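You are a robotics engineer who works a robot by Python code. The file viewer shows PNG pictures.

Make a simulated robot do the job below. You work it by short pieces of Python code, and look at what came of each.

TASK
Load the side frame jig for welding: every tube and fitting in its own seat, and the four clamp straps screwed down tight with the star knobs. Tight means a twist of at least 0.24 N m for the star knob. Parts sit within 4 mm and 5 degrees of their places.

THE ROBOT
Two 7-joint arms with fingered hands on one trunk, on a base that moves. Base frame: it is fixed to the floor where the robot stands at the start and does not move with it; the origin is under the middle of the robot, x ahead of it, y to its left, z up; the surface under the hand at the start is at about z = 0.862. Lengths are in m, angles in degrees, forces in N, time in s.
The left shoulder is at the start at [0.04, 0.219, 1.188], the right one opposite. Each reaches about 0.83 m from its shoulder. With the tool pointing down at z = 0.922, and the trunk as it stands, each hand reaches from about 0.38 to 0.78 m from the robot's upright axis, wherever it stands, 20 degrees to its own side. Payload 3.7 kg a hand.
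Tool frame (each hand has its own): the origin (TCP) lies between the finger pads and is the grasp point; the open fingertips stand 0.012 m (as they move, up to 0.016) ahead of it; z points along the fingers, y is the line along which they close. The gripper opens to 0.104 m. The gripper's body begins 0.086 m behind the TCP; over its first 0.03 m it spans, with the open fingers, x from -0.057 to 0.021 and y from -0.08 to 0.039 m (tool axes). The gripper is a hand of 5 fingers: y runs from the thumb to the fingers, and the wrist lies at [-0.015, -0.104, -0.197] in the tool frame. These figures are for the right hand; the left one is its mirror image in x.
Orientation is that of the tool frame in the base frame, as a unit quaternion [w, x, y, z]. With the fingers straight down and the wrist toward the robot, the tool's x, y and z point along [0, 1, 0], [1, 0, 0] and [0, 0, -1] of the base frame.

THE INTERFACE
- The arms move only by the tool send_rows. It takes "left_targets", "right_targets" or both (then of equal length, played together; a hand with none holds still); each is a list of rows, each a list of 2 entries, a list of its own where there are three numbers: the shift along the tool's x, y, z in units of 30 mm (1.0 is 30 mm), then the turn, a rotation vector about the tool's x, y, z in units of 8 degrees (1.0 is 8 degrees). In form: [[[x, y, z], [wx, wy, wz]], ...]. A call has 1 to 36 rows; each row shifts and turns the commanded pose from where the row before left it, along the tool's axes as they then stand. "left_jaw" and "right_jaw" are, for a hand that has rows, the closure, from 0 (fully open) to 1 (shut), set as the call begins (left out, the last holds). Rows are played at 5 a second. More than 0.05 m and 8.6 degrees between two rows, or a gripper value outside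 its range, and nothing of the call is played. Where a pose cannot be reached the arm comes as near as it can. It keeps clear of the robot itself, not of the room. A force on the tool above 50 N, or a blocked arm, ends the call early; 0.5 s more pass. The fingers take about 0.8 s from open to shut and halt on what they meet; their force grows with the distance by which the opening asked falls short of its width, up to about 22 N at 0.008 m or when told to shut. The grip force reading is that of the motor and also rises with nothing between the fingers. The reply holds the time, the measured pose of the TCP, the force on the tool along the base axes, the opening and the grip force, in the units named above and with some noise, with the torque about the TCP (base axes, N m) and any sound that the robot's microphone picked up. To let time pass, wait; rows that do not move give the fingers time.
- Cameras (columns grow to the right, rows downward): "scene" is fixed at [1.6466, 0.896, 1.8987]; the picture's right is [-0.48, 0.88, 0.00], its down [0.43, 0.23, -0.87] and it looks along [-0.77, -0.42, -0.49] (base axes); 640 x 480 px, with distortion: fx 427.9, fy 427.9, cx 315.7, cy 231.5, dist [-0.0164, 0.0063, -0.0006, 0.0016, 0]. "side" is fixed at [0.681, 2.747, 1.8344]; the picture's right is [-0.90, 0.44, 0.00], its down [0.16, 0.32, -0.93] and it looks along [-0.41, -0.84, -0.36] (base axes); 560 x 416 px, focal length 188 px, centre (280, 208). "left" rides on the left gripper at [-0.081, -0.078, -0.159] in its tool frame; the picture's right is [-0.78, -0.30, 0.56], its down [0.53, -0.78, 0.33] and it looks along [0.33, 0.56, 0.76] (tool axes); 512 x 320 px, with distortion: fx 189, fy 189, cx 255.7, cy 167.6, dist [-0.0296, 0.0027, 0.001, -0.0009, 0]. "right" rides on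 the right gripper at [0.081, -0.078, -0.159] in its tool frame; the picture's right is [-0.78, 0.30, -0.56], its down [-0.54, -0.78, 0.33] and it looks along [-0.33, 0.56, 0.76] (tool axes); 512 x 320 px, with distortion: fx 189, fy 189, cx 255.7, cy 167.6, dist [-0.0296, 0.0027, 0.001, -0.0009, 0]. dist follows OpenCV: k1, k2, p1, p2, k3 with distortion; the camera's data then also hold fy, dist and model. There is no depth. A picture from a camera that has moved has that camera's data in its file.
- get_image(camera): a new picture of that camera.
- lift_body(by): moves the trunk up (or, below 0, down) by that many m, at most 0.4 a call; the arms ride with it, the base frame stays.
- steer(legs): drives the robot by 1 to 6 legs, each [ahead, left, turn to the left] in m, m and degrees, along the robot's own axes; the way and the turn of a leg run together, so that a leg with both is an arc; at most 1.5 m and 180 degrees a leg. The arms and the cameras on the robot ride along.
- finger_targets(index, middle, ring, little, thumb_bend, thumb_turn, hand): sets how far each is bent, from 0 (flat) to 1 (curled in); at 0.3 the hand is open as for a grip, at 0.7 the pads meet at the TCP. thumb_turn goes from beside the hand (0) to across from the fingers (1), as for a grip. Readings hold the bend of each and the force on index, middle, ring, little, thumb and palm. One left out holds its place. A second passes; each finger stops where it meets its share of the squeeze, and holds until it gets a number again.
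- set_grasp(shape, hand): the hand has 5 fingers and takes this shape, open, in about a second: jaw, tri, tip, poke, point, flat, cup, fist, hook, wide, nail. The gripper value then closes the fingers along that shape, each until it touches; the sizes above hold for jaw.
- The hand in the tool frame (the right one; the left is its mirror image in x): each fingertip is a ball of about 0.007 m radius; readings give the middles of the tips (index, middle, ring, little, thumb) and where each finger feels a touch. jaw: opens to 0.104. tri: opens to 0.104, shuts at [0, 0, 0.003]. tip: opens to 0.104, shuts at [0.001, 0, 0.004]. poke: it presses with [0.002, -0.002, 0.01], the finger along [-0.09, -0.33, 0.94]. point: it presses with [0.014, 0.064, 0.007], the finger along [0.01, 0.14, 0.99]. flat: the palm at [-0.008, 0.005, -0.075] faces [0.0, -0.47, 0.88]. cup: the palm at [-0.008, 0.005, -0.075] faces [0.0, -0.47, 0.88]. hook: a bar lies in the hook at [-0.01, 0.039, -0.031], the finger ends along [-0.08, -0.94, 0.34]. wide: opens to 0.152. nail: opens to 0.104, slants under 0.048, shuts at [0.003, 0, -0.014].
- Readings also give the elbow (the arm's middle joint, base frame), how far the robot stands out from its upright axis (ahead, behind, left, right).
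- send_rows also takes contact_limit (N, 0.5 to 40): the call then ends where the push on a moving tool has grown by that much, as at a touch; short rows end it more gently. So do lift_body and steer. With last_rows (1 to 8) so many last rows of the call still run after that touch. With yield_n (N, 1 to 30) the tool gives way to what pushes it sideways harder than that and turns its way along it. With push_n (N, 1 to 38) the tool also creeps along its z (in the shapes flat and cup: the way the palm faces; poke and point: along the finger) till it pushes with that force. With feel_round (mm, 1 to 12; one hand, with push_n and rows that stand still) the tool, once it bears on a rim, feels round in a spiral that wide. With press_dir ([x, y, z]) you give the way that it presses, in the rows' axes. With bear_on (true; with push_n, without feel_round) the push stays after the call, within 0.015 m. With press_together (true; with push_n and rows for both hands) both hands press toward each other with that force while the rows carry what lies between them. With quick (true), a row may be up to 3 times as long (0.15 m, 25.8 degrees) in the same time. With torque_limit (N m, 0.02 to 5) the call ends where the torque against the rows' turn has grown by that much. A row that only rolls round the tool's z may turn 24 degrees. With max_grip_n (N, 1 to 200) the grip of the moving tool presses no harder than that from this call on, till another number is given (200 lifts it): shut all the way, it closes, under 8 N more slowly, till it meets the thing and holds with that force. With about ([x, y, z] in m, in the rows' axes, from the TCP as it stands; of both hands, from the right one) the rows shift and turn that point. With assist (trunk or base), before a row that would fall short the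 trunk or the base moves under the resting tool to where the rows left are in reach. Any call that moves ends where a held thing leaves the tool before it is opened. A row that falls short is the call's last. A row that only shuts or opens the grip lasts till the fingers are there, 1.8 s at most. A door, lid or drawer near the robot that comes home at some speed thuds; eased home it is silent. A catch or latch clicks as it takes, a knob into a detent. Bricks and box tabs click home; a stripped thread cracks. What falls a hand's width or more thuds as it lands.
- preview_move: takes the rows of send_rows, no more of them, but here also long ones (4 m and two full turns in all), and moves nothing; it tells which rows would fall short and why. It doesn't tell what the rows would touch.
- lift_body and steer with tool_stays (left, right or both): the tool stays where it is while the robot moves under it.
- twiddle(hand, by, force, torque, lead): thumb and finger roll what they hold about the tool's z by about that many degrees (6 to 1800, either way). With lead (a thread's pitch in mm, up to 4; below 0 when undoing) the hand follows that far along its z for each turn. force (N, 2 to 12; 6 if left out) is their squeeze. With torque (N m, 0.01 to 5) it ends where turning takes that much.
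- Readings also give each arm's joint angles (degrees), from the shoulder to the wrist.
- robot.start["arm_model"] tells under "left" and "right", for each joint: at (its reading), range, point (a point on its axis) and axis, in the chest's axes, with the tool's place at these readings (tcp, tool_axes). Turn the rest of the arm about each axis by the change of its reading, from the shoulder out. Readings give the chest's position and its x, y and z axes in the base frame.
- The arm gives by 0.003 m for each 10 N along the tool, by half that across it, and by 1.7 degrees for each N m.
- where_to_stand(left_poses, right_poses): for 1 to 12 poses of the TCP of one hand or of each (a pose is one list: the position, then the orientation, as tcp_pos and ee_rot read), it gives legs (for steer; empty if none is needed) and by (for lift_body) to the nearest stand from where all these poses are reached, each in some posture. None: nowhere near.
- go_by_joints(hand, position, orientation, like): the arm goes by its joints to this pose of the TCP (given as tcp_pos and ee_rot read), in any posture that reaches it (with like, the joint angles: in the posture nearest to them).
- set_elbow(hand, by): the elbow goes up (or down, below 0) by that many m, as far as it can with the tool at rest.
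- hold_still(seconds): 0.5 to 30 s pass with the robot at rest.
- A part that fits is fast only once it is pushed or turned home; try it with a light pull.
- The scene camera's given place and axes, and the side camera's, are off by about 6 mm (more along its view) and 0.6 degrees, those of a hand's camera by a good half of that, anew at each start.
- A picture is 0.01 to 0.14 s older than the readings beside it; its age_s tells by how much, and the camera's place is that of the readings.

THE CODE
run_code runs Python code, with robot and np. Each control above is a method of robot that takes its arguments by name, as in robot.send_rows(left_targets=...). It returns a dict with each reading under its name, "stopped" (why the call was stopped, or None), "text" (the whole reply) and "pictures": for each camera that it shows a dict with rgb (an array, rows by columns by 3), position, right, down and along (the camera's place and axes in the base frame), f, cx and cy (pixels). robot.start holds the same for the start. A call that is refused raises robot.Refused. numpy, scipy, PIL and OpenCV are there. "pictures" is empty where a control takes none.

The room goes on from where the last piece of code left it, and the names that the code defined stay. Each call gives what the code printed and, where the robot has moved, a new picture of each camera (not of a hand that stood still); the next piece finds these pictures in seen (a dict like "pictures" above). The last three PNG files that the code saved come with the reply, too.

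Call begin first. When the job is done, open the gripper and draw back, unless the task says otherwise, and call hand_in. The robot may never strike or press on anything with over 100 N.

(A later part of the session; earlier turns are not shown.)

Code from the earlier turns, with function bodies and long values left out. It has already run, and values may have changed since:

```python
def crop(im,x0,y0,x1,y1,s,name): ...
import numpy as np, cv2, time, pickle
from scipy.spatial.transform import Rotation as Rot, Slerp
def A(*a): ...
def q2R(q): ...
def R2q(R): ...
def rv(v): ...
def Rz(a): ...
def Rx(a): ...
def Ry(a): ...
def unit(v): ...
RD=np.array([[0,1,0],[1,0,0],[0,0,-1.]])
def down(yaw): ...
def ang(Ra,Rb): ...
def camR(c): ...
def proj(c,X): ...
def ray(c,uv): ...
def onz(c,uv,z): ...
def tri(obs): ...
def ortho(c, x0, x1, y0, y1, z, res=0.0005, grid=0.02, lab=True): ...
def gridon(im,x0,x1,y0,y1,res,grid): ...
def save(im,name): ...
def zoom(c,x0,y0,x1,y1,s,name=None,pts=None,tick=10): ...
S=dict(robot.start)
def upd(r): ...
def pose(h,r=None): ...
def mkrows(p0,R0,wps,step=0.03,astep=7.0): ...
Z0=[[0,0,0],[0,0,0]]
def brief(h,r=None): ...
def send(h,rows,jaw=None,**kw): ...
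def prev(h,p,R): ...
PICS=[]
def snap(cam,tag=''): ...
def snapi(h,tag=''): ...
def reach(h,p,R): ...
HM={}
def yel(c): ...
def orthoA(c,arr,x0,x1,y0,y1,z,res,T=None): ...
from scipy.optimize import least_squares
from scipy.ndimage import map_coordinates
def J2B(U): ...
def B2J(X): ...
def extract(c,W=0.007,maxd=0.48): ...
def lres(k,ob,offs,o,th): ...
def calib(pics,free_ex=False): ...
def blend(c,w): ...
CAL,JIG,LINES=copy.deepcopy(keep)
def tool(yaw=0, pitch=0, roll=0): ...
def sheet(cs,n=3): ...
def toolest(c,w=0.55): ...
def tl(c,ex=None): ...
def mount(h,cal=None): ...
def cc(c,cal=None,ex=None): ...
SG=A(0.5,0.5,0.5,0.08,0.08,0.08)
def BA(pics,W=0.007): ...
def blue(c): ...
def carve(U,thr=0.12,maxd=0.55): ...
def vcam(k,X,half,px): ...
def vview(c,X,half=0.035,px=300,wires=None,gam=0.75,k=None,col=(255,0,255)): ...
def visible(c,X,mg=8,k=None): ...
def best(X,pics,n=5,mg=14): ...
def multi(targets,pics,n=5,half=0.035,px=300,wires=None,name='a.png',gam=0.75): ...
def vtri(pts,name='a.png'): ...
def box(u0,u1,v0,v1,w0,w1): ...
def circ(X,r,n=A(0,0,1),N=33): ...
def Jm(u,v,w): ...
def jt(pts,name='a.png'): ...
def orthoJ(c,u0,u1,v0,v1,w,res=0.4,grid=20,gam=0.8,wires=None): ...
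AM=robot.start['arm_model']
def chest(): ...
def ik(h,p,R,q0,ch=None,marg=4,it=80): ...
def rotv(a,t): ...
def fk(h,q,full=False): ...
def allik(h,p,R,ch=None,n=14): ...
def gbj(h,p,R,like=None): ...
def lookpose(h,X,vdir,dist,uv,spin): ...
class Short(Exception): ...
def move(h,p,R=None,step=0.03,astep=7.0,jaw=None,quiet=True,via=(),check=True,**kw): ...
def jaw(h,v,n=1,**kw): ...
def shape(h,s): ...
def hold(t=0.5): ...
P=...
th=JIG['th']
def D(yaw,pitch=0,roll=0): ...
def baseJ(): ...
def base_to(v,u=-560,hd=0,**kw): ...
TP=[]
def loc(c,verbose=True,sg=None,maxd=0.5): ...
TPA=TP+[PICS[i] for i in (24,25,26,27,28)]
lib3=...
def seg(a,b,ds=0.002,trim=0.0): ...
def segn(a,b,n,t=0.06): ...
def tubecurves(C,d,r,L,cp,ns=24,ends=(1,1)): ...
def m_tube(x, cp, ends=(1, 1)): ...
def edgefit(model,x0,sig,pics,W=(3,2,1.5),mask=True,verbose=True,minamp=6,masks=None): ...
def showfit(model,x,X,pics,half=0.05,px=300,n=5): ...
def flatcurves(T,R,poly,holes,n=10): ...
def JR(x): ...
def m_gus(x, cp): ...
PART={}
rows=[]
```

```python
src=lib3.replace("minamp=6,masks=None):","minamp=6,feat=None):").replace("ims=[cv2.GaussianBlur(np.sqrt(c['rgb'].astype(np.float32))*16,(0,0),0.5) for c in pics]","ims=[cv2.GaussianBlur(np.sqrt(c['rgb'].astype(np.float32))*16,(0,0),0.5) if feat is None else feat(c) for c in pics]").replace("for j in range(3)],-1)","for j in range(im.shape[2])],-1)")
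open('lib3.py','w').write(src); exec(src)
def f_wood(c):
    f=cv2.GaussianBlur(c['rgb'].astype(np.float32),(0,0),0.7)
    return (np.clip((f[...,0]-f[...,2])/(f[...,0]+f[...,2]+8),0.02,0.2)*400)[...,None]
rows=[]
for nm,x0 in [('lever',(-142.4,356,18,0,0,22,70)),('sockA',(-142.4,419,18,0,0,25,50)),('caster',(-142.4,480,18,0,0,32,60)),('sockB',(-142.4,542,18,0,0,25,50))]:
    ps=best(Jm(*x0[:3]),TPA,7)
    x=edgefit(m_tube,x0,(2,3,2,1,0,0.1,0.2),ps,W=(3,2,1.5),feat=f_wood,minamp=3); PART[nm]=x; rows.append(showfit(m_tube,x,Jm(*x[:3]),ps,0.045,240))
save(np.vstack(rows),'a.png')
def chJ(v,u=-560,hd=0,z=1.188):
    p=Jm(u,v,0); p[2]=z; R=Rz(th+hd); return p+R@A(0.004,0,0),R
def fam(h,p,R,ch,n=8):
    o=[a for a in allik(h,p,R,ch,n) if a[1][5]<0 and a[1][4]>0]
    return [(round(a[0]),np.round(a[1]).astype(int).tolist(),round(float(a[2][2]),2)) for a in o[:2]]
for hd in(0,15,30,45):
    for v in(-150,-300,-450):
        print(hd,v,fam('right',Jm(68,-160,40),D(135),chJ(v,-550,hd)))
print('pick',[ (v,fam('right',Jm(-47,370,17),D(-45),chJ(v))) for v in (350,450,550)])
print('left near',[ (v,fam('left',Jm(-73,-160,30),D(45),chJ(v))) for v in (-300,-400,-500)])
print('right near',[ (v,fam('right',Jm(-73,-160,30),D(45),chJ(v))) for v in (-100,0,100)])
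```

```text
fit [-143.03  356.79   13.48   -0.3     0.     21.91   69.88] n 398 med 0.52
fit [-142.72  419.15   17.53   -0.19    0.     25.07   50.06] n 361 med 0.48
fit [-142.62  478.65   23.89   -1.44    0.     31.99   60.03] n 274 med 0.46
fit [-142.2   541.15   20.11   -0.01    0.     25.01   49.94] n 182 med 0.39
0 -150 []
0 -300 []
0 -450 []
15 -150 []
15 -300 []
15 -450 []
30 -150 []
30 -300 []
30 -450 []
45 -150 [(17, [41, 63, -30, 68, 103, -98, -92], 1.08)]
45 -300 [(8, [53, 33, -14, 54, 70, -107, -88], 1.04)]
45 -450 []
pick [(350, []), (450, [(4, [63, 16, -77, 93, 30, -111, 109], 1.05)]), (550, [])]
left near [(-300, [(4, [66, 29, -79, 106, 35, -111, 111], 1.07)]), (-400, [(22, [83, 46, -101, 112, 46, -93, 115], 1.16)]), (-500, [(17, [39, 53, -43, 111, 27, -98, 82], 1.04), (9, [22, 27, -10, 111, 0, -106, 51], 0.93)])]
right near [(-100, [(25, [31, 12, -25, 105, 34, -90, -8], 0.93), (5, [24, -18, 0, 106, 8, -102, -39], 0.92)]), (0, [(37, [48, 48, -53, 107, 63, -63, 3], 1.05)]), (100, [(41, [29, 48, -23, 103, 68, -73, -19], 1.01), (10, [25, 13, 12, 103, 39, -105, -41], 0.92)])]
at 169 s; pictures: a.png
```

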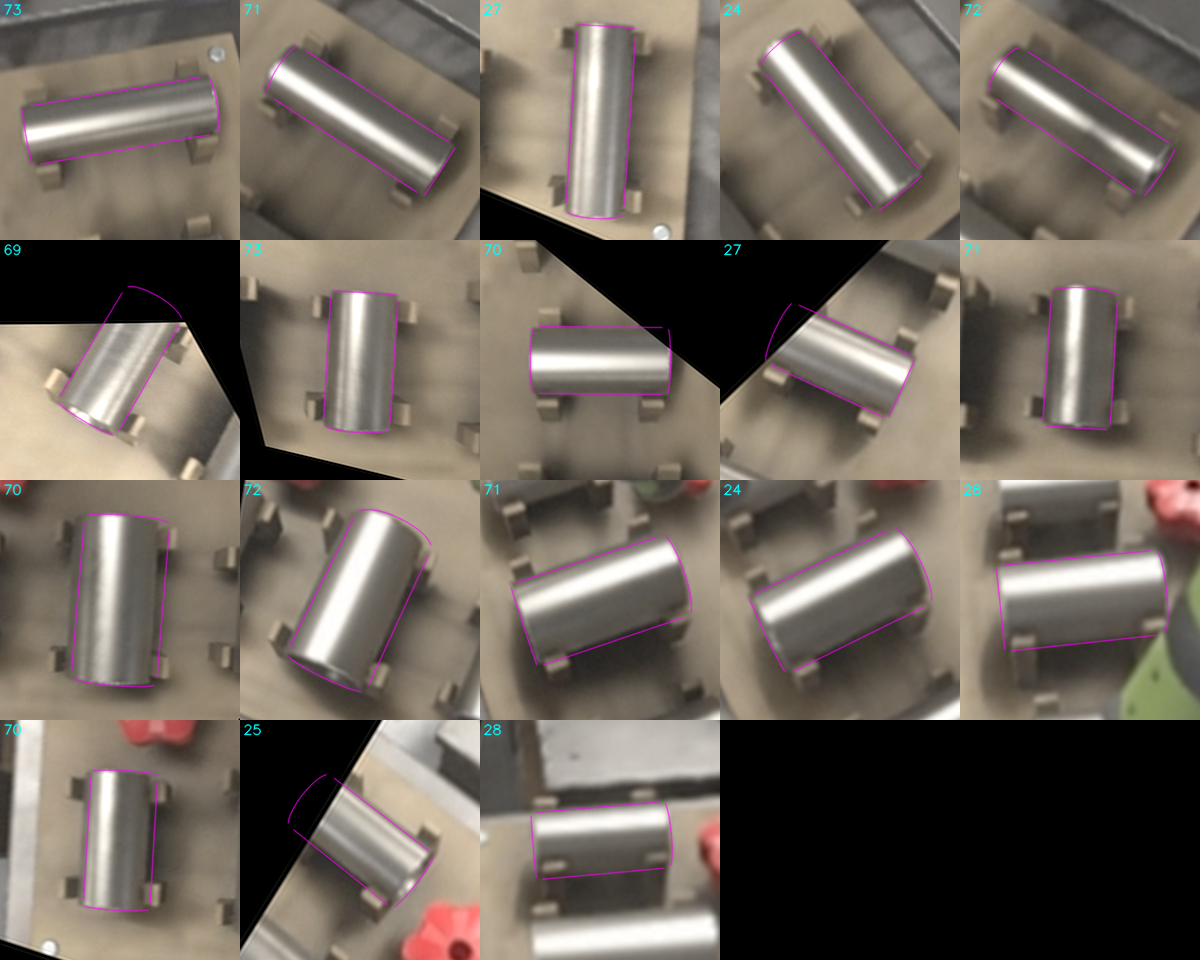

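```python
PART['lever']=A(-142.6,356.5,16.5,0,0,22,70);PART['sockA']=A(-142.5,419.2,18,0,0,25,50);PART['caster']=A(-142.5,481,21.5,0,0,32,60);PART['sockB']=A(-142.3,542.2,18,0,0,25,50)
from scipy.optimize import minimize
def bestq(h,p,R,ch=None):
    cp,cR=chest() if ch is None else ch
    pl=cR.T@(p-cp); Rl=cR.T@R; rg=np.array(AM[h]['range'],float); bst=None
    for q0 in ([70,40,-70,90,60,-70,0],[85,40,-100,90,70,-70,70]):
        q,e,mg=ik(h,p,R,q0,(cp,cR),marg=0,it=30)
        def eq(z):
            P,T=fk(h,z[:7]*100); return np.r_[(P-pl)*5,Rot.from_matrix(Rl@T.T).as_rotvec()]
        s=minimize(lambda z:-z[7],np.r_[q,mg]/100,jac=lambda z:np.r_[np.zeros(7),-1],constraints=[dict(type='eq',fun=eq),dict(type='ineq',fun=lambda z:np.r_[z[:7]-rg[:,0]/100-z[7],rg[:,1]/100-z[:7]-z[7]])],method='SLSQP',options=dict(maxiter=30,ftol=1e-3))
        if np.linalg.norm(eq(s.x))<5e-3 and (bst is None or s.x[7]*100>bst[0]): bst=(round(s.x[7]*100),np.round(s.x[:7]*100).astype(int).tolist(),round(float((cp+cR@fk(h,s.x[:7]*100,True)[2][3])[2]),2))
    return bst
t0=time.time()
for hd in(30,45,60):
    for v in(-100,-200,-300):
        print('place',hd,v,bestq('right',Jm(68,-160,40),D(135),chJ(v,-555,hd)))
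for hd in(0,-20):
    for v in(400,500,600):
        print('pick',hd,v,bestq('right',Jm(-47,370,17),D(-45),chJ(v,-565,hd)))
print(time.time()-t0)
```

```text
place 30 -100 (28, [87, 48, -105, 50, 136, -87, -110], 1.17)
place 30 -200 (29, [85, 34, -101, 40, 135, -86, -105], 1.16)
place 30 -300 None
place 45 -100 (32, [85, 76, -102, 68, 132, -83, -106], 1.18)
place 45 -200 (35, [81, 64, -94, 64, 129, -80, -98], 1.16)
place 45 -300 (35, [81, 48, -92, 51, 129, -80, -94], 1.15)
place 60 -100 (32, [87, 101, -105, 76, 132, -83, -109], 1.18)
place 60 -200 (32, [48, 89, -65, 76, 132, -77, -99], 1.18)
place 60 -300 (38, [67, 75, -77, 69, 126, -77, -90], 1.15)
pick 0 400 (27, [93, 4, -115, 84, 66, -88, 130], 1.2)
pick 0 500 (30, [95, 21, -117, 97, 60, -85, 128], 1.2)
pick 0 600 (32, [93, 38, -115, 103, 52, -83, 120], 1.19)
pick -20 400 (5, [72, -18, -90, 61, 37, -96, 104], 1.1)
pick -20 500 (22, [76, -1, -93, 76, 41, -93, 103], 1.11)
pick -20 600 (35, [86, 12, -106, 82, 51, -80, 105], 1.16)
2.091217279434204
at 169 s; pictures: none, as the robot has not moved
```

```python
def RB(p):
    x,y,a=S['robot x, y, heading']; return Rz(a)@A(*p)+A(x,y,0)
def park(h,z=1.13):
    s=1 if h=='left' else -1; a=S['robot x, y, heading'][2]
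    p,R=pose(h); T=RB((0.43,s*0.33,z))
    move(h,T,down(a-s*25),step=0.045,via=[(A(p[0],p[1],max(p[2],min(z,p[2]+0.06))),R)])
def look(h,tag='',L=True,verbose=False,wait=0.5):
    if wait: hold(wait)
    c=snap(h,tag); c['tips']=np.array(S[h+'_fingertips'])
    if L: c['nl']=loc(c,verbose)
    return c
def PJ(c):
    p,R=tl(c); return np.r_[B2J(p)*1000,np.degrees(Rot.from_matrix(Rz(-th)@R@RD.T).as_rotvec())]
def rel(h,c,p,R=None,step=0.01,astep=4,jaw=None,via=(),extra=0,**kw):
    p0,R0=tl(c) if isinstance(c,dict) else c
    r=send(h,mkrows(p0,R0,list(via)+[(p,R)],step,astep)+[Z0]*extra,jaw,**kw)
    if r['stopped']: print('STOP',r['stopped'])
    return r
park('left')
move('right',Jm(-20,60,110),D(0),step=0.04)
c=look('right'); print(PJ(c),c['nl'])
for d in [(0,0,0),(0,0,0),(2,0,0),(0,2,0),(0,0,-2),(-0.5,0,0),(0,-0.5,0),(0,0,-10),(0,0,-10),(0,0,20)]:
    p,R=tl(c); rel('right',c,p+Rz(th)@A(*d)/1000,R); c2=look('right'); print(d,np.round(PJ(c2)-PJ(c),2),np.round(B2J(pose('right')[0])*1000-PJ(c2)[:3],1)); c=c2
print(S['right_joint angles'],S['right_elbow'])
```

```text
[-19.9218  62.6088 111.8449  -0.2114  -0.1714   0.3069] 277
(0, 0, 0) [-0.11 -0.02 -0.04 -0.01  0.   -0.  ] [0.7 0.4 0. ]
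(0, 0, 0) [ 0.02  0.06  0.04 -0.01  0.    0.01] [0.7 0.4 0.1]
(2, 0, 0) [ 1.65 -0.82 -1.03  0.07 -0.03 -0.01] [-0.9 -0.2 -0.8]
(0, 2, 0) [ 0.41  2.38  0.17 -0.02  0.01  0.03] [ 0.   0.1 -0.6]
(0, 0, -2) [-0.65 -0.26 -1.95 -0.05  0.   -0.03] [0.5 0.4 0.6]
(-0.5, 0, 0) [-0.12 -1.25 -0.12  0.05 -0.01  0.01] [-0.3  0.8 -0.6]
(0, -0.5, 0) [ 0.2   0.29  0.05  0.01 -0.01  0.  ] [-0.4  0.6 -0.6]
(0, 0, -10) [-0.18 -0.75 -9.54  0.    0.04 -0.  ] [ 0.2  0.3 -1.3]
(0, 0, -10) [  0.39   0.35 -10.73  -0.01   0.01   0.01] [-0.7 -0.5 -0.2]
(0, 0, 20) [-0.29 -0.12 18.96  0.04 -0.01 -0.  ] [-1.  -0.2  0.5]
[66.4, 40.9, -62.7, 105.7, 44.2, -84.6, 55.7] [0.3974, -0.1184, 1.0952]
at 186 s; pictures: scene, right, left, side
```

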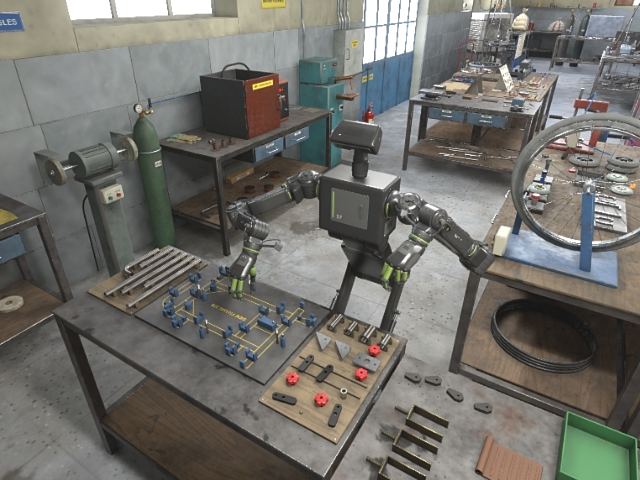

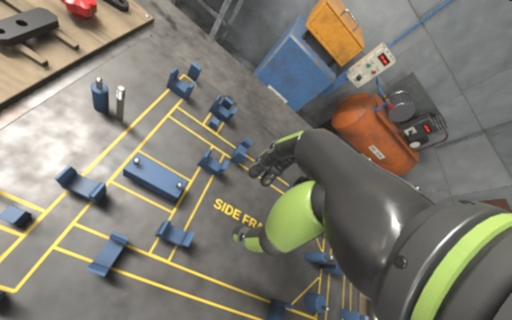

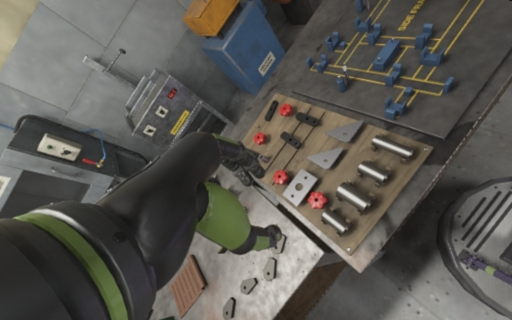

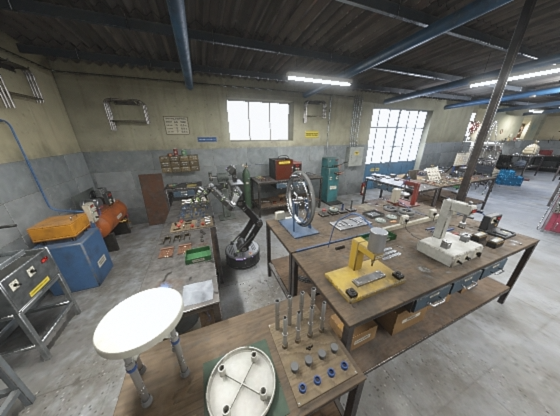

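```python
def elbow(h,z):
    dz=z-S[h+'_elbow'][2]
    if abs(dz)>0.015: upd(robot.set_elbow(hand=h,by=float(dz)))
    print('elbow',S[h+'_elbow'],S[h+'_joint angles'])
move('right',Jm(-40,40,170),D(-10),step=0.04)
base_to(560,-570)
elbow('right',1.2)
move('right',Jm(-46,444,90),D(-45),step=0.04); print(S['right_joint angles'],S['right_elbow'])
jaw('right',0.47,3); print(S['right_opening'],S['right_fingertips'])
c=look('right',verbose=True)
x=edgefit(m_gus,PART['gusB'],(2,2,0.3,2,0,0,0,0,0,0,0),[c],mask=False)
P,R=tl(c); save(np.hstack([vview(c,Jm(*x[:3]),0.07,600,m_gus(x,None)+[circ(P+R@t,0.007) for t in c['tips'][[0,1,4]]])[0],zoom(c,150,100,350,300,3)]),'a.png')
```

```text
base [-572.  510.] 0.2 stopped in leg 1: the robot was blocked (the scanner: something stands in the base's way); the commanded pose is now the measured one
Traceback (most recent call last):
  File "code31", line 7, in <module>
    base_to(560,-570)
    ~~~~~~~^^^^^^^^^^
  File "code24", line 12, in base_to
    if r['stopped']: raise Short(r['text'])
                     ^^^^^^^^^^^^^^^^^^^^^^
Short: clock: 192.9
left_tcp_pos: [0.6122, 0.8999, 1.1317]
left_ee_rot: [-0.002, 0.859, 0.512, 0.0]
left_wrist_force: [0.5, -0.8, 0.2]
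left_torque: [0.02, 0.0, 0.02]
left_opening: 0.0515
left_grip_force: 0.0
left_shape: tri
left_bend: [0.5, 0.5, 0.95, 0.96, 0.5, 1.0]
left_finger forces: [0.1, 0.0, 0.0, 0.0, 0.0, 0.0]
left_fingertips: [[-0.0093, 0.0326, 0.0038], [0.0093, 0.0329, 0.0046], [0.0254, -0.0076, -0.0557], [0.0362, -0.0083, -0.0613], [-0.0004, -0.0332, 0.0033]]
left_joint angles: [56.9, 65.9, -17.8, 112.1, 84.3, -96.8, 9.9]
left_elbow: [0.3546, 1.0875, 1.1299]
right_tcp_pos: [0.6736, 0.3746, 1.0327]
right_ee_rot: [0.0, 0.786, 0.619, -0.002]
right_wrist_force: [0.5, 0.4, 0.5]
right_torque: [-0.01, 0.01, 0.03]
right_opening: 0.0484
right_grip_force: 0.1
right_shape: tri
right_bend: [0.5, 0.5, 0.95, 0.96, 0.51, 1.0]
right_finger forces: [0.0, 0.0, 0.1, 0.0, 0.0, 0.0]
right_fingertips: [[0.0085, 0.0331, 0.0041], [-0.0092, 0.0335, 0.0037], [-0.0253, -0.0067, -0.0551], [-0.0356, -0.0078, -0.0615], [-0.0003, -0.0343, 0.0033]]
right_joint angles: [71.9, 41.9, -58.3, 110.1, 47.7, -98.4, 63.5]
right_elbow: [0.4158, 0.1592, 1.1198]
trunk travel left (down, up): [-0.425, 0.046]
robot x, y, heading: [0.1588, 0.5928, -3.2]
stands out: [0.591, 0.326, 0.583, 0.492]
chest position: [0.1627, 0.5937, 1.1885]
chest axes: [[0.9983, -0.0588, -0.0021], [0.0588, 0.9983, -0.0008], [0.0021, 0.0006, 1.0]]
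stops so far: 1
stopped in leg 1: the robot was blocked (the scanner: something stands in the base's way); the commanded pose is now the measured one
at 193 s; pictures: scene, right, left, side
```

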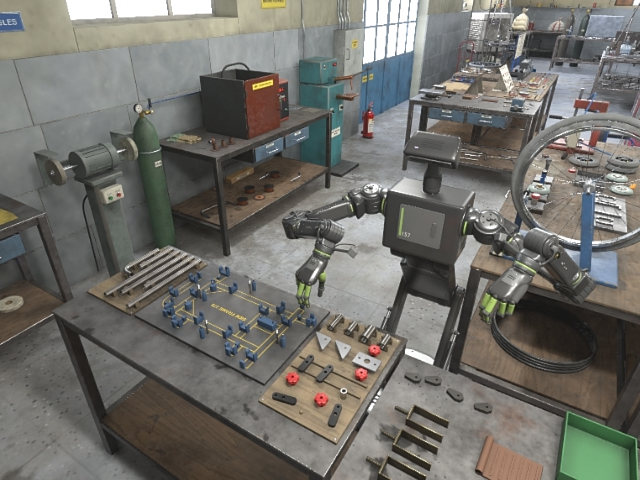

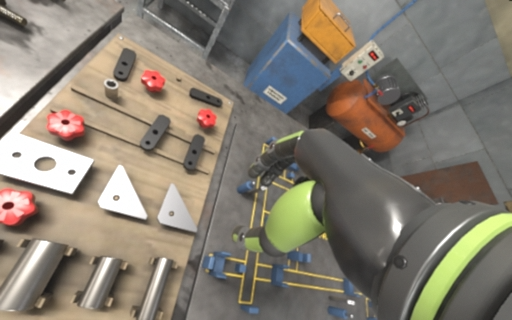

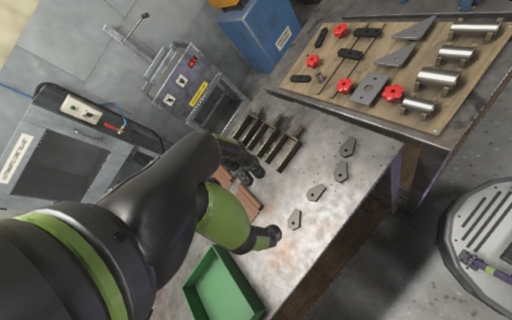

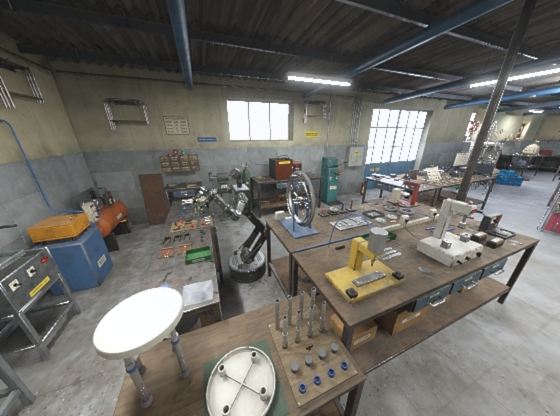

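```python
c=snap('left'); k=cc(c)
for z in(0.15,0.2,0.25):
    X=onz(k,np.array([(490,181),(455,200),(439,235),(447,275),(475,305)],float),z); print(z,np.linalg.norm(X[:,:2]-S['robot x, y, heading'][:2],axis=1))
print('leg',B2J(onz(k,A(412,208),0))*1000, B2J(onz(k,A(404,143),0.76))*1000, B2J(onz(k,A(447,152),0.85))*1000)
elbow('right',1.2)
move('right',Jm(-46,444,90),D(-45),step=0.04); print(S['right_joint angles'],S['right_elbow'])
jaw('right',0.47,3); print(S['right_opening'],S['right_fingertips'])
c=look('right',verbose=True)
x=edgefit(m_gus,PART['gusB'],(2,2,0.3,2,0,0,0,0,0,0,0),[c],mask=False)
P,R=tl(c); save(np.hstack([vview(c,Jm(*x[:3]),0.07,600,m_gus(x,None)+[circ(P+R@t,0.007) for t in c['tips'][[0,1,4]]])[0],zoom(c,150,100,350,300,3)]),'a.png')
```

```text
0.15 [0.2696 0.2589 0.2602 0.2834 0.2851]
0.2 [0.2609 0.2602 0.2677 0.2891 0.287 ]
0.25 [0.2537 0.2623 0.2751 0.295  0.2894]
leg [-207.6984  564.9649 -862.6961] [-138.2193  573.9055 -102.6961] [-223.2423  600.0804  -12.6961]
elbow [0.4042, 0.1416, 1.1985] [92.3, 46.8, -85.0, 110.1, 58.3, -85.0, 73.6]
[87.0, 15.1, -93.7, 91.3, 55.1, -104.4, 118.5] [0.4926, 0.2922, 1.1742]
0.0549 [[0.0077, 0.0348, 0.0034], [-0.0089, 0.0337, 0.0041], [-0.0253, -0.0067, -0.0551], [-0.0356, -0.0078, -0.0615], [0.0004, -0.0355, 0.0035]]
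87 no lines
fit [-48.04 445.52  17.17 -89.77   0.     0.    17.11  62.04   5.34   6.6    7.53] n 84 med 0.21
at 197 s; pictures: scene, right, side, a.png
```

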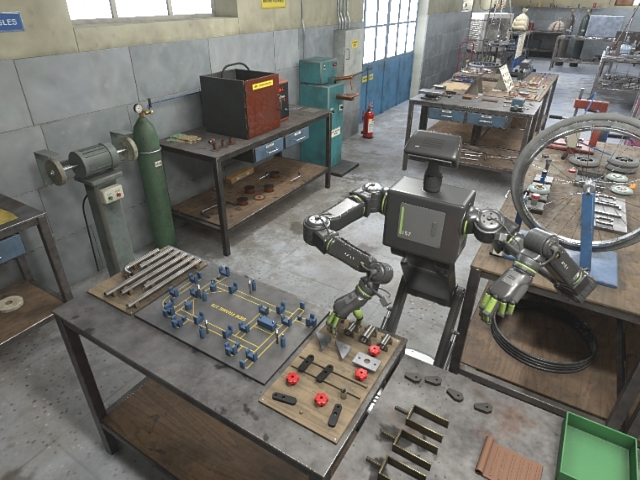

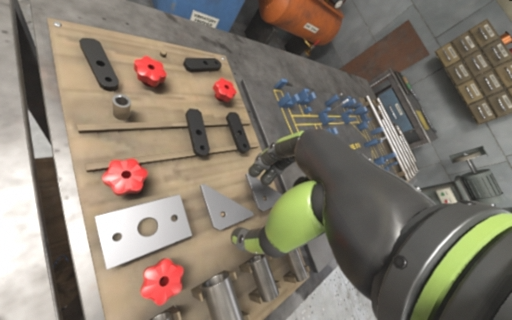

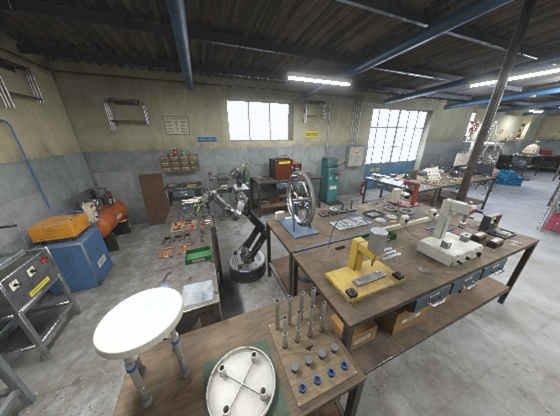

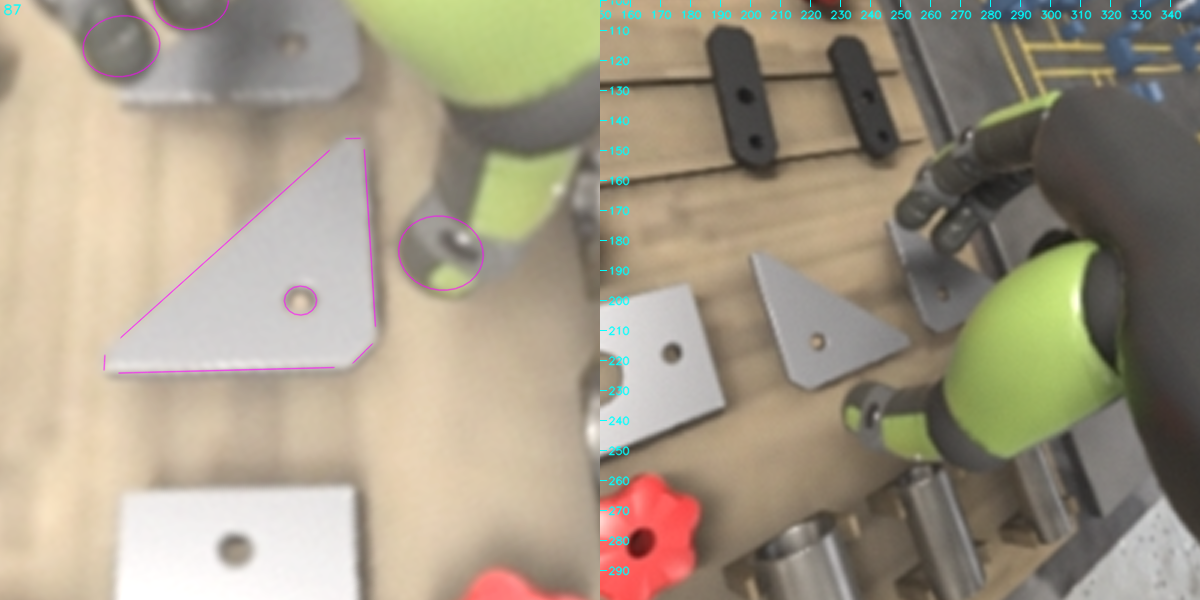

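```python
def TJ(u,v,w,yaw,off=(0,0,0)):
    R=D(yaw); return Jm(u,v,w)+R@A(*off)/1000,R
def fing(h): 
    t=np.array(S[h+'_fingertips'])*1000
    return 'open %.1f grip %.1f ff %s tips %s'%(S[h+'_opening']*1000,S[h+'_grip_force'],S[h+'_finger forces'],np.round(t[[0,1,4]],1).tolist())
g=(PART['gusB']+x)/2
p,R=TJ(g[0],g[1],19.4,-45,(0,2,0))
rel('right',c,p+A(0,0,0.02),R,step=0.02); c=look('right'); print(PJ(c))
r=rel('right',c,p,R,step=0.005,contact_limit=4); c=look('right'); print(PJ(c),B2J(p)*1000,brief('right'))
r=jaw('right',1.0,1,max_grip_n=12); hold(); print(fing('right'),brief('right')); print(r['text'].split('\n')[-1])
c=look('right')
x=edgefit(m_gus,g,(2,2,0.3,2,0,0,0,0,0,0,0),[c],mask=False)
P,R=tl(c); save(np.hstack([vview(c,Jm(*x[:3]),0.06,600,m_gus(x,None)+[circ(P+R@t,0.007) for t in c['tips'][[0,1,4]]])[0],zoom(c,180,130,330,280,4)]),'a.png')
```

```text
[-45.1659 442.4239  37.8932  -0.1607  -0.1584 -45.3313]
[-47.6736 444.7025  19.6175   0.1498   0.2599 -44.7567] [-46.2896 444.0549  19.4   ] right p=[0.6787 0.4959 0.8822] z=[-0.001  0.004 -1.   ] y=[ 0.667 -0.745 -0.004] F=[-1.1, 0.4, -0.7] T=[0.01, -0.05, -0.01] open=0.0550 grip=0.1 stop=None
open 38.5 grip 12.0 ff [6.5, 6.2, 0.0, 0.0, 10.7, 0.1] tips [[8.9, 26.2, 3.8], [-8.0, 26.6, 4.2], [0.1, -26.6, 2.9]] right p=[0.679  0.4955 0.8817] z=[-0.006  0.004 -1.   ] y=[ 0.668 -0.744 -0.007] F=[0.9, -1.3, -0.4] T=[-0.03, -0.02, 0.0] open=0.0385 grip=12.0 stop=None
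stops so far: 1
fit [-47.63 446.37  17.24 -90.3    0.     0.    17.11  62.04   5.34   6.6    7.53] n 72 med 0.29
at 203 s; pictures: scene, right, side, a.png
```

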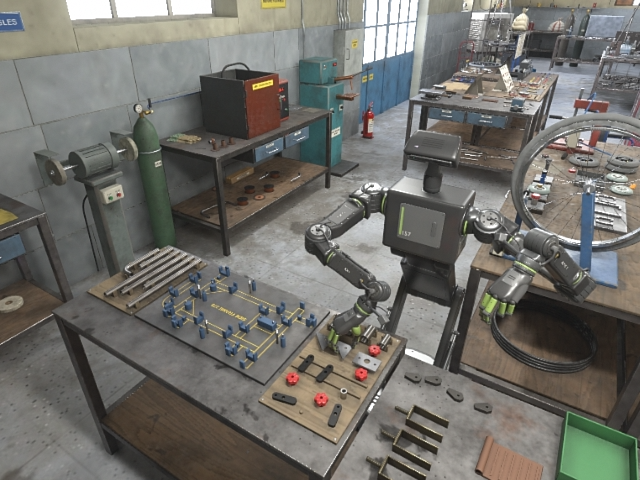

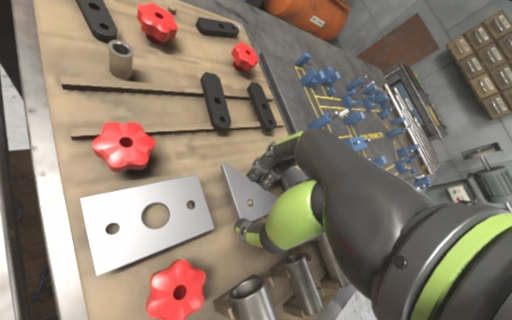

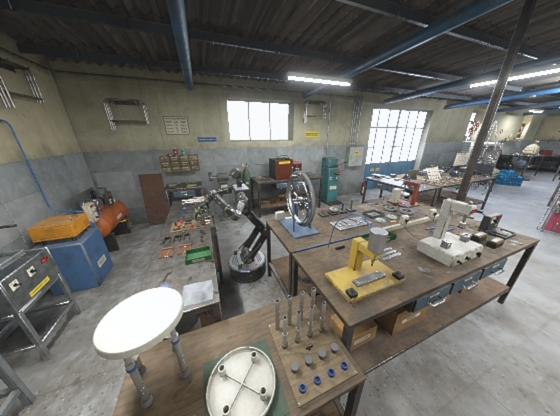

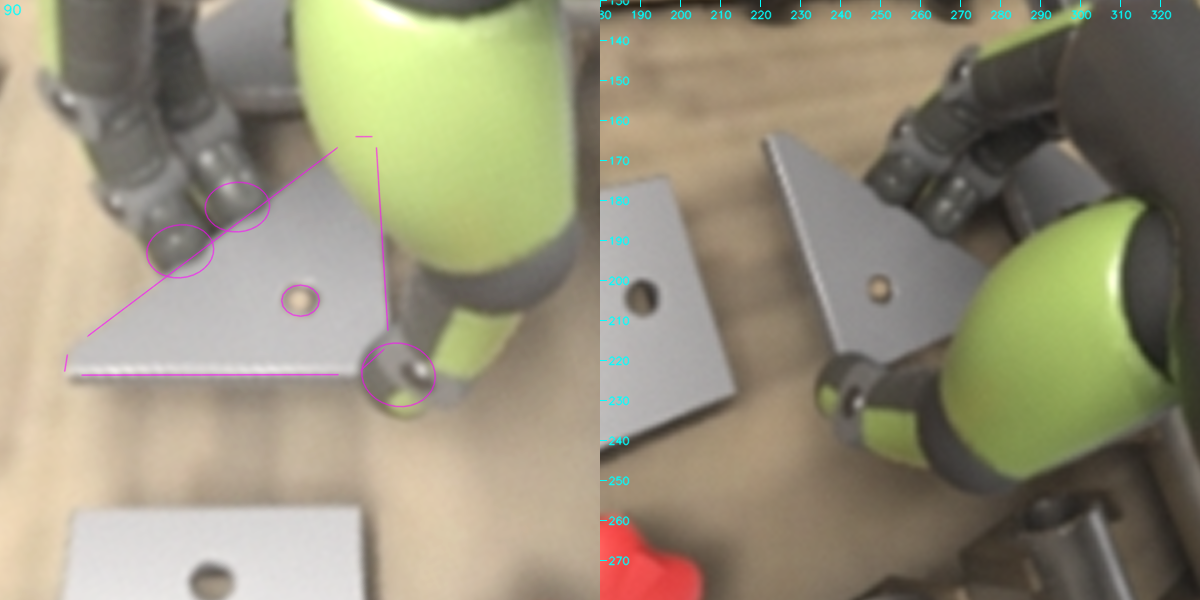

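```python
def x2T(x): return Jm(*x[:3]),JR(x)
def T2x(T,R,x):
    y=np.array(x,float); y[:3]=B2J(T)*1000; e=Rot.from_matrix(Rz(-th)@R).as_euler('ZYX',degrees=True); y[3:6]=e[0],-e[1],e[2]; return y
def inhand(c,x):
    P,R=tl(c); T,Q=x2T(x); return R.T@(T-P),R.T@Q
def predict(c,H,x):
    P,R=tl(c); return T2x(P+R@H[0],R@H[1],x)
def toolfor(H,T,Q):
    R=Q@H[1].T; return T-R@H[0],R
def handmask(c,dil=2):
    # the hand's own outline, from the fingertip readings and a fixed body polygon
    k=cc(c); P,R=tl(c); h=c['cam']; m=np.ones((320,512),np.uint8); s=1 if h=='right' else -1
    body=np.array([[262,222],[268,200],[285,183],[300,178],[293,150],[300,125],[335,125],[440,195],[512,200],[512,320],[360,320],[320,258],[280,258],[262,248]])
    if h=='left': body[:,0]=511-body[:,0]
    cv2.fillPoly(m,[body],0)
    for i,t in enumerate(c['tips']):
        a=proj(k,P+R@t)
        if i==4: b=proj(k,P+R@(t+A(0,-0.010,-0.020))); e=(275 if h=='right' else 236,236)
        else: b=proj(k,P+R@(t+A(0,0.012,-0.018))); e=(300 if h=='right' else 211,140)
        for p,q in((a,b),(b,e)): cv2.line(m,tuple(np.round(p).astype(int)),tuple(np.round(q).astype(int)),0,17+2*dil)
    return m
c['mask']=handmask(c); x=edgefit(m_gus,x,(2,2,0.3,2,0,0,0,0,0,0,0),[c]); H=inhand(c,x); print(H[0]*1000)
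P,R=tl(c); r=rel('right',c,P+A(0,0,0.012),R,step=0.004,contact_limit=6); print(brief('right'))
move('right',P+A(0,0,0.08),R,step=0.015)
c=look('right'); c['mask']=handmask(c); print(fing('right'),S['right_mean force'])
x=edgefit(m_gus,predict(c,H,x),(1,1,1,2,2,2,0,0,0,0,0),[c]); H2=inhand(c,x); print(H2[0]*1000,ang(H[1],H2[1]))
save(np.hstack([vview(c,Jm(*x[:3]),0.06,500,m_gus(x,None))[0],zoom(c['rgb']*(c['mask'][...,None]+1.0)/2,180,130,330,255,4).astype(np.uint8)]),'a.png')
```

```text
fit [-47.66 446.44  17.34 -90.28   0.     0.    17.11  62.04   5.34   6.6    7.53] n 51 med 0.22
[ 1.3143 -1.7099  1.9555]
right p=[0.6796 0.4977 0.8939] z=[-0.006  0.004 -1.   ] y=[ 0.668 -0.744 -0.007] F=[-0.4, 0.0, -0.7] T=[0.0, 0.01, -0.02] open=0.0376 grip=12.0 stop=None
open 37.6 grip 12.1 ff [5.9, 5.5, 0.1, 0.0, 11.2, 0.1] tips [[8.9, 26.2, 3.8], [-8.0, 26.6, 4.2], [1.3, -27.3, 2.9]] [0.25, -0.12, -0.62]
fit [-48.34 445.58  98.01 -90.66  -0.17   0.32  17.11  62.04   5.34   6.6    7.53] n 53 med 0.28
[ 1.2962 -2.3275  2.0981] 0.49756419395923335
at 206 s; pictures: scene, right, side, a.png
```

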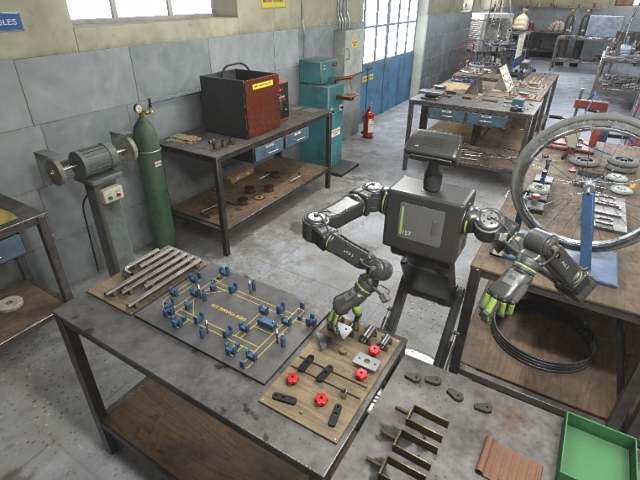

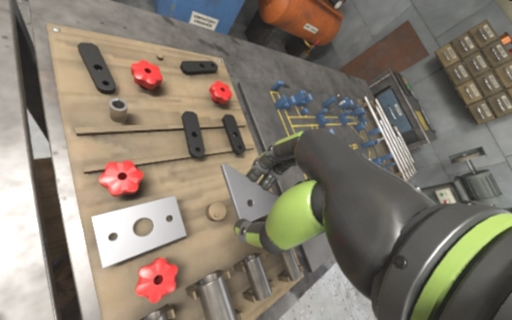

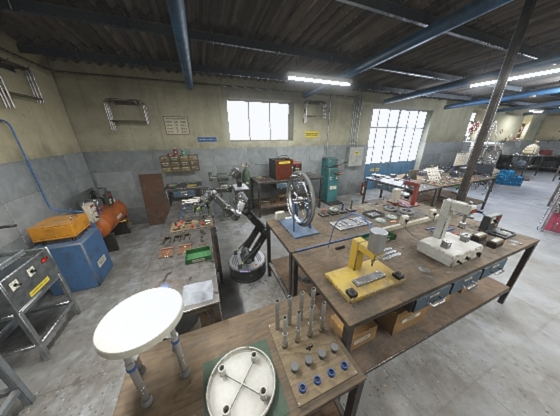

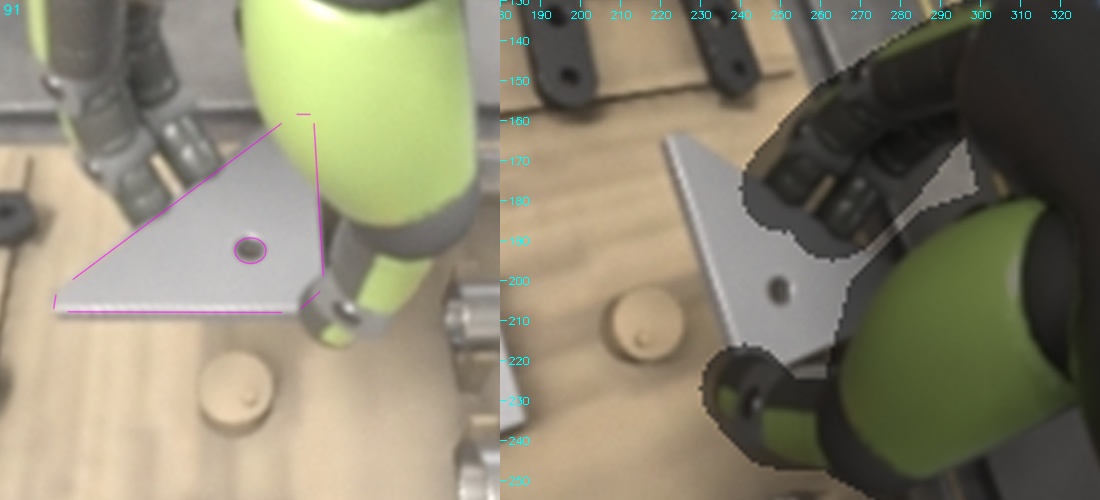

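```python
H=H2; GX=x.copy()
move('right',Jm(-40,380,160),D(0),step=0.03,astep=5)
base_to(60,-575)
tgt=GX.copy(); tgt[:6]=(-73,-160,75,0,0,0)
p,R=toolfor(H,*x2T(tgt)); move('right',p,R,step=0.03,astep=5,via=[(p+A(0,0,0.04),R)]); print(S['right_joint angles'],S['right_elbow'])
c=look('right',verbose=True); tgt[2]=48; p,R=toolfor(H,*x2T(tgt)); rel('right',c,p,R)
def seegus(h,H,name='a.png',pin=None):
    c=look(h,verbose=True); c['mask']=handmask(c)
    x=edgefit(m_gus,predict(c,H,GX),(0.7,0.7,0.5,2,1,1,0,0,0,0,0),[c],W=(2,1.5)); H2=inhand(c,x); print('inhand',H2[0]*1000,ang(H[1],H2[1]),fing(h))
    w=m_gus(x,None)+([np.array([Jm(*pin,23),Jm(*pin,36)])] if pin else [])
    save(np.hstack([vview(c,Jm(*x[:3]),0.06,500,w)[0],vview(c,Jm(*x[:3]),0.06,500)[0]]),name); return c,x,H2
c,x,H2=seegus('right',H,pin=(-73,-160))
```

```text
base [-571.   58.] 0.2 None
[83.2, 60.9, -91.0, 103.4, 87.0, -47.4, -3.8] [0.3145, -0.3555, 1.1708]
92 loc n 184 med 0.07 [-1.6   0.08 -0.54  0.02  0.03 -0.01]
93 loc n 183 med 0.06 [ 0.06 -0.25  0.65 -0.01 -0.04  0.02]
fit [ -71.8  -160.14   48.56    0.26   -0.45   -0.17   17.11   62.04    5.34    6.6     7.53] n 49 med 0.16
inhand [ 1.2489 -2.1724  2.2445] 0.6137090585479261 open 35.8 grip 12.4 ff [5.5, 6.3, 0.0, 0.1, 11.9, 0.0] tips [[8.9, 26.2, 3.8], [-9.1, 25.9, 3.6], [0.3, -26.1, 2.9]]
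at 217 s; pictures: scene, right, left, side, a.png
```

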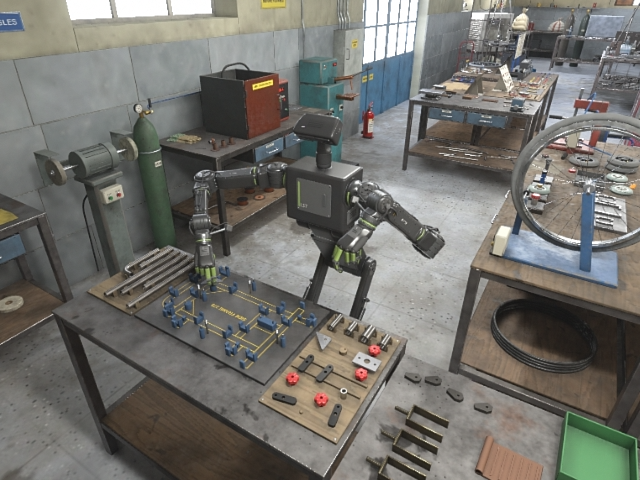

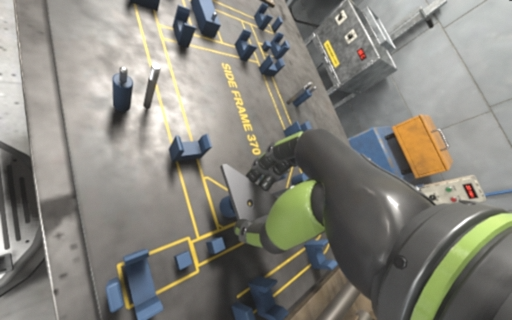

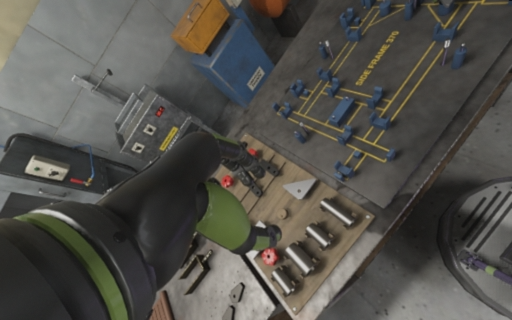

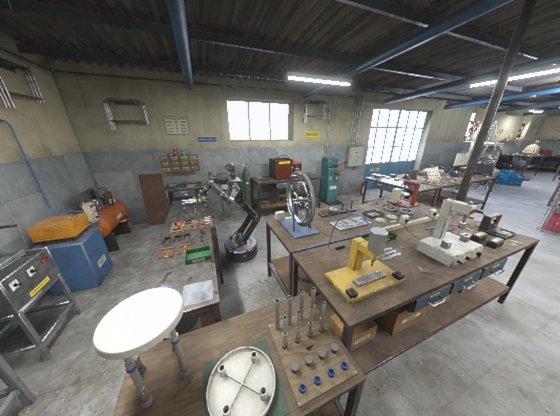

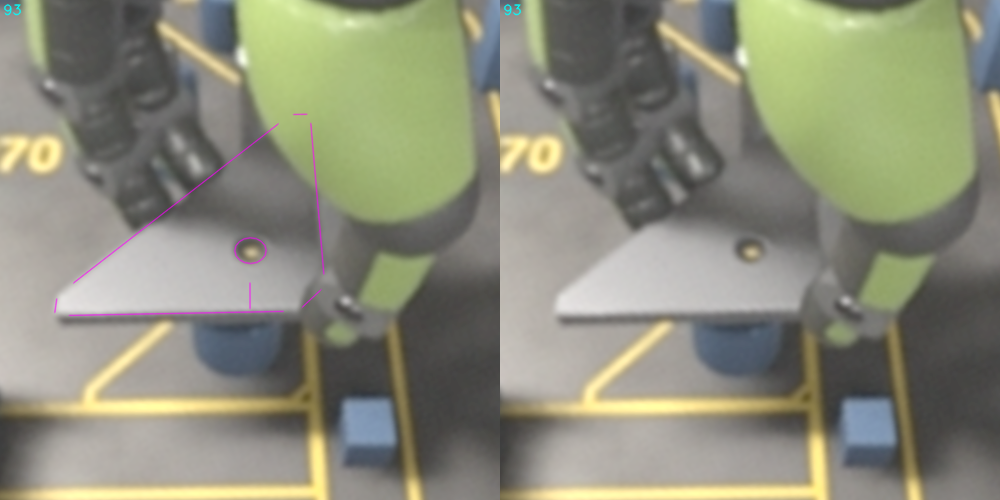

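```python
H=H2
tgt[2]=42; p,R=toolfor(H,*x2T(tgt)); rel('right',c,p,R)
c,x,H2=seegus('right',H,pin=(-73,-160))
tgt[2]=25.5; p,R=toolfor(H,*x2T(tgt)); p1=p+A(0,0,0.015)
r=rel('right',c,p,R,step=0.002,via=[(p1,R)],contact_limit=3); print(brief('right'))
c,x,H2=seegus('right',H,pin=(-73,-160)); print(S['right_mean force'])
```

```text
94 loc n 180 med 0.05 [ 0.18 -0.81  0.46  0.04 -0.01 -0.05]
fit [ -72.49 -160.06   42.43    0.35   -0.23    0.03   17.11   62.04    5.34    6.6     7.53] n 51 med 0.18
inhand [ 1.2111 -2.0292  2.3683] 0.15472071155987313 open 35.8 grip 12.1 ff [5.7, 6.3, 0.0, 0.0, 11.8, 0.0] tips [[8.9, 26.2, 3.8], [-9.1, 25.9, 3.6], [0.3, -26.1, 2.9]]
STOP stopped in row 10 (right hand): the force on the tool changed by as much as was asked; the commanded pose now lies on the row's line, as far along as the tool got
right p=[ 0.6209 -0.1044  0.8953] z=[ 0.005 -0.013 -1.   ] y=[ 0.742  0.67  -0.005] F=[0.4, 0.8, 0.1] T=[0.04, 0.0, -0.01] open=0.0356 grip=11.9 stop=stopped in row 10 (right hand): the force on the tool changed by as much as was asked; the commanded pose now lies on the row's line, as far along as the tool got
95 loc n 176 med 0.05 [-0.18 -0.46  0.16  0.04 -0.02 -0.03]
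fit [ -72.69 -160.08   30.79   -0.35   -0.29   -0.03   17.11   62.04    5.34    6.6     7.53] n 50 med 0.21
inhand [ 1.1248 -2.2432  2.1916] 0.215633329704371 open 36.1 grip 12.1 ff [5.7, 6.0, 0.0, 0.0, 11.8, 0.0] tips [[8.9, 26.2, 3.8], [-9.1, 25.9, 3.6], [0.3, -26.1, 2.9]]
[0.08, -0.02, -0.72]
at 221 s; pictures: scene, right, side, a.png
```

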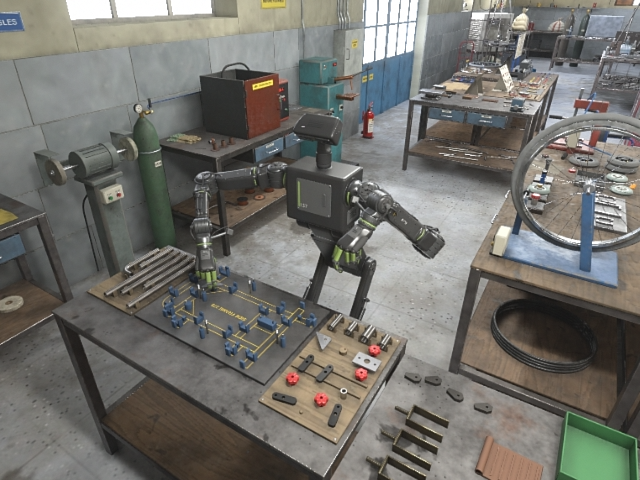

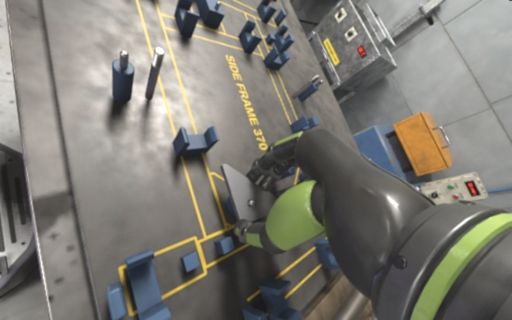

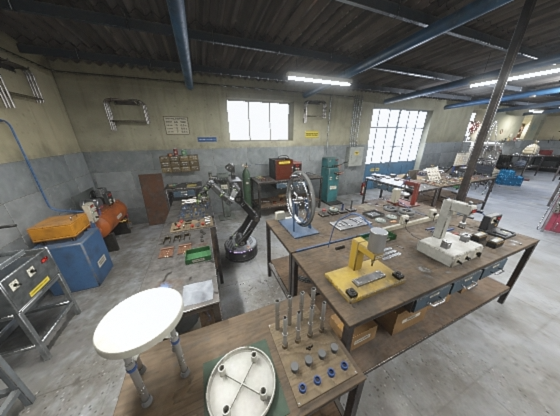

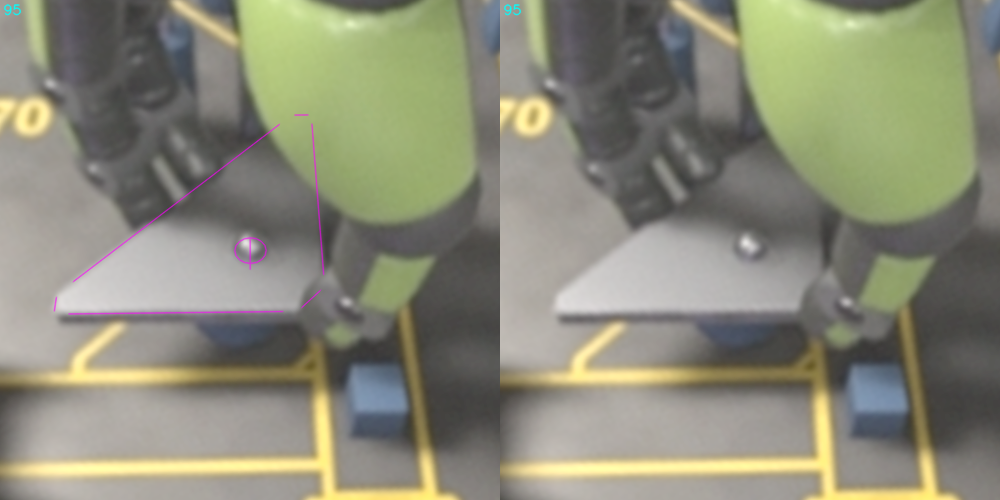

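```python
def dz(h,d,step=0.002,**kw):
    p,R=pose(h); r=send(h,mkrows(p,R,[(p+A(0,0,d/1000),R)],step),**kw); return r
r=dz('right',-6,0.0015,contact_limit=4); print(r['stopped'],brief('right'))
c,x,H2=seegus('right',H,pin=(-73,-160)); print(S['right_mean force'])
```

```text
stopped in row 4 (right hand): the force on the tool changed by as much as was asked; the commanded pose now lies on the row's line, as far along as the tool got right p=[ 0.6207 -0.1041  0.8959] z=[ 0.005 -0.013 -1.   ] y=[ 0.742  0.67  -0.005] F=[-0.1, -0.4, 0.8] T=[0.01, 0.0, 0.02] open=0.0365 grip=12.3 stop=stopped in row 4 (right hand): the force on the tool changed by as much as was asked; the commanded pose now lies on the row's line, as far along as the tool got
96 loc n 175 med 0.06 [-0.53 -0.54 -0.48  0.05 -0.01 -0.06]
fit [ -72.96 -159.33   30.52   -0.98    0.05    0.02   17.11   62.04    5.34    6.6     7.53] n 49 med 0.19
inhand [ 1.1965 -2.1984  2.1864] 0.8036827120683618 open 36.5 grip 12.3 ff [5.8, 6.0, 0.0, 0.0, 11.7, 0.1] tips [[8.9, 26.2, 3.8], [-7.7, 24.7, 4.6], [1.1, -26.9, 2.8]]
[-0.02, 0.01, 0.6]
at 223 s; pictures: scene, side, a.png
```

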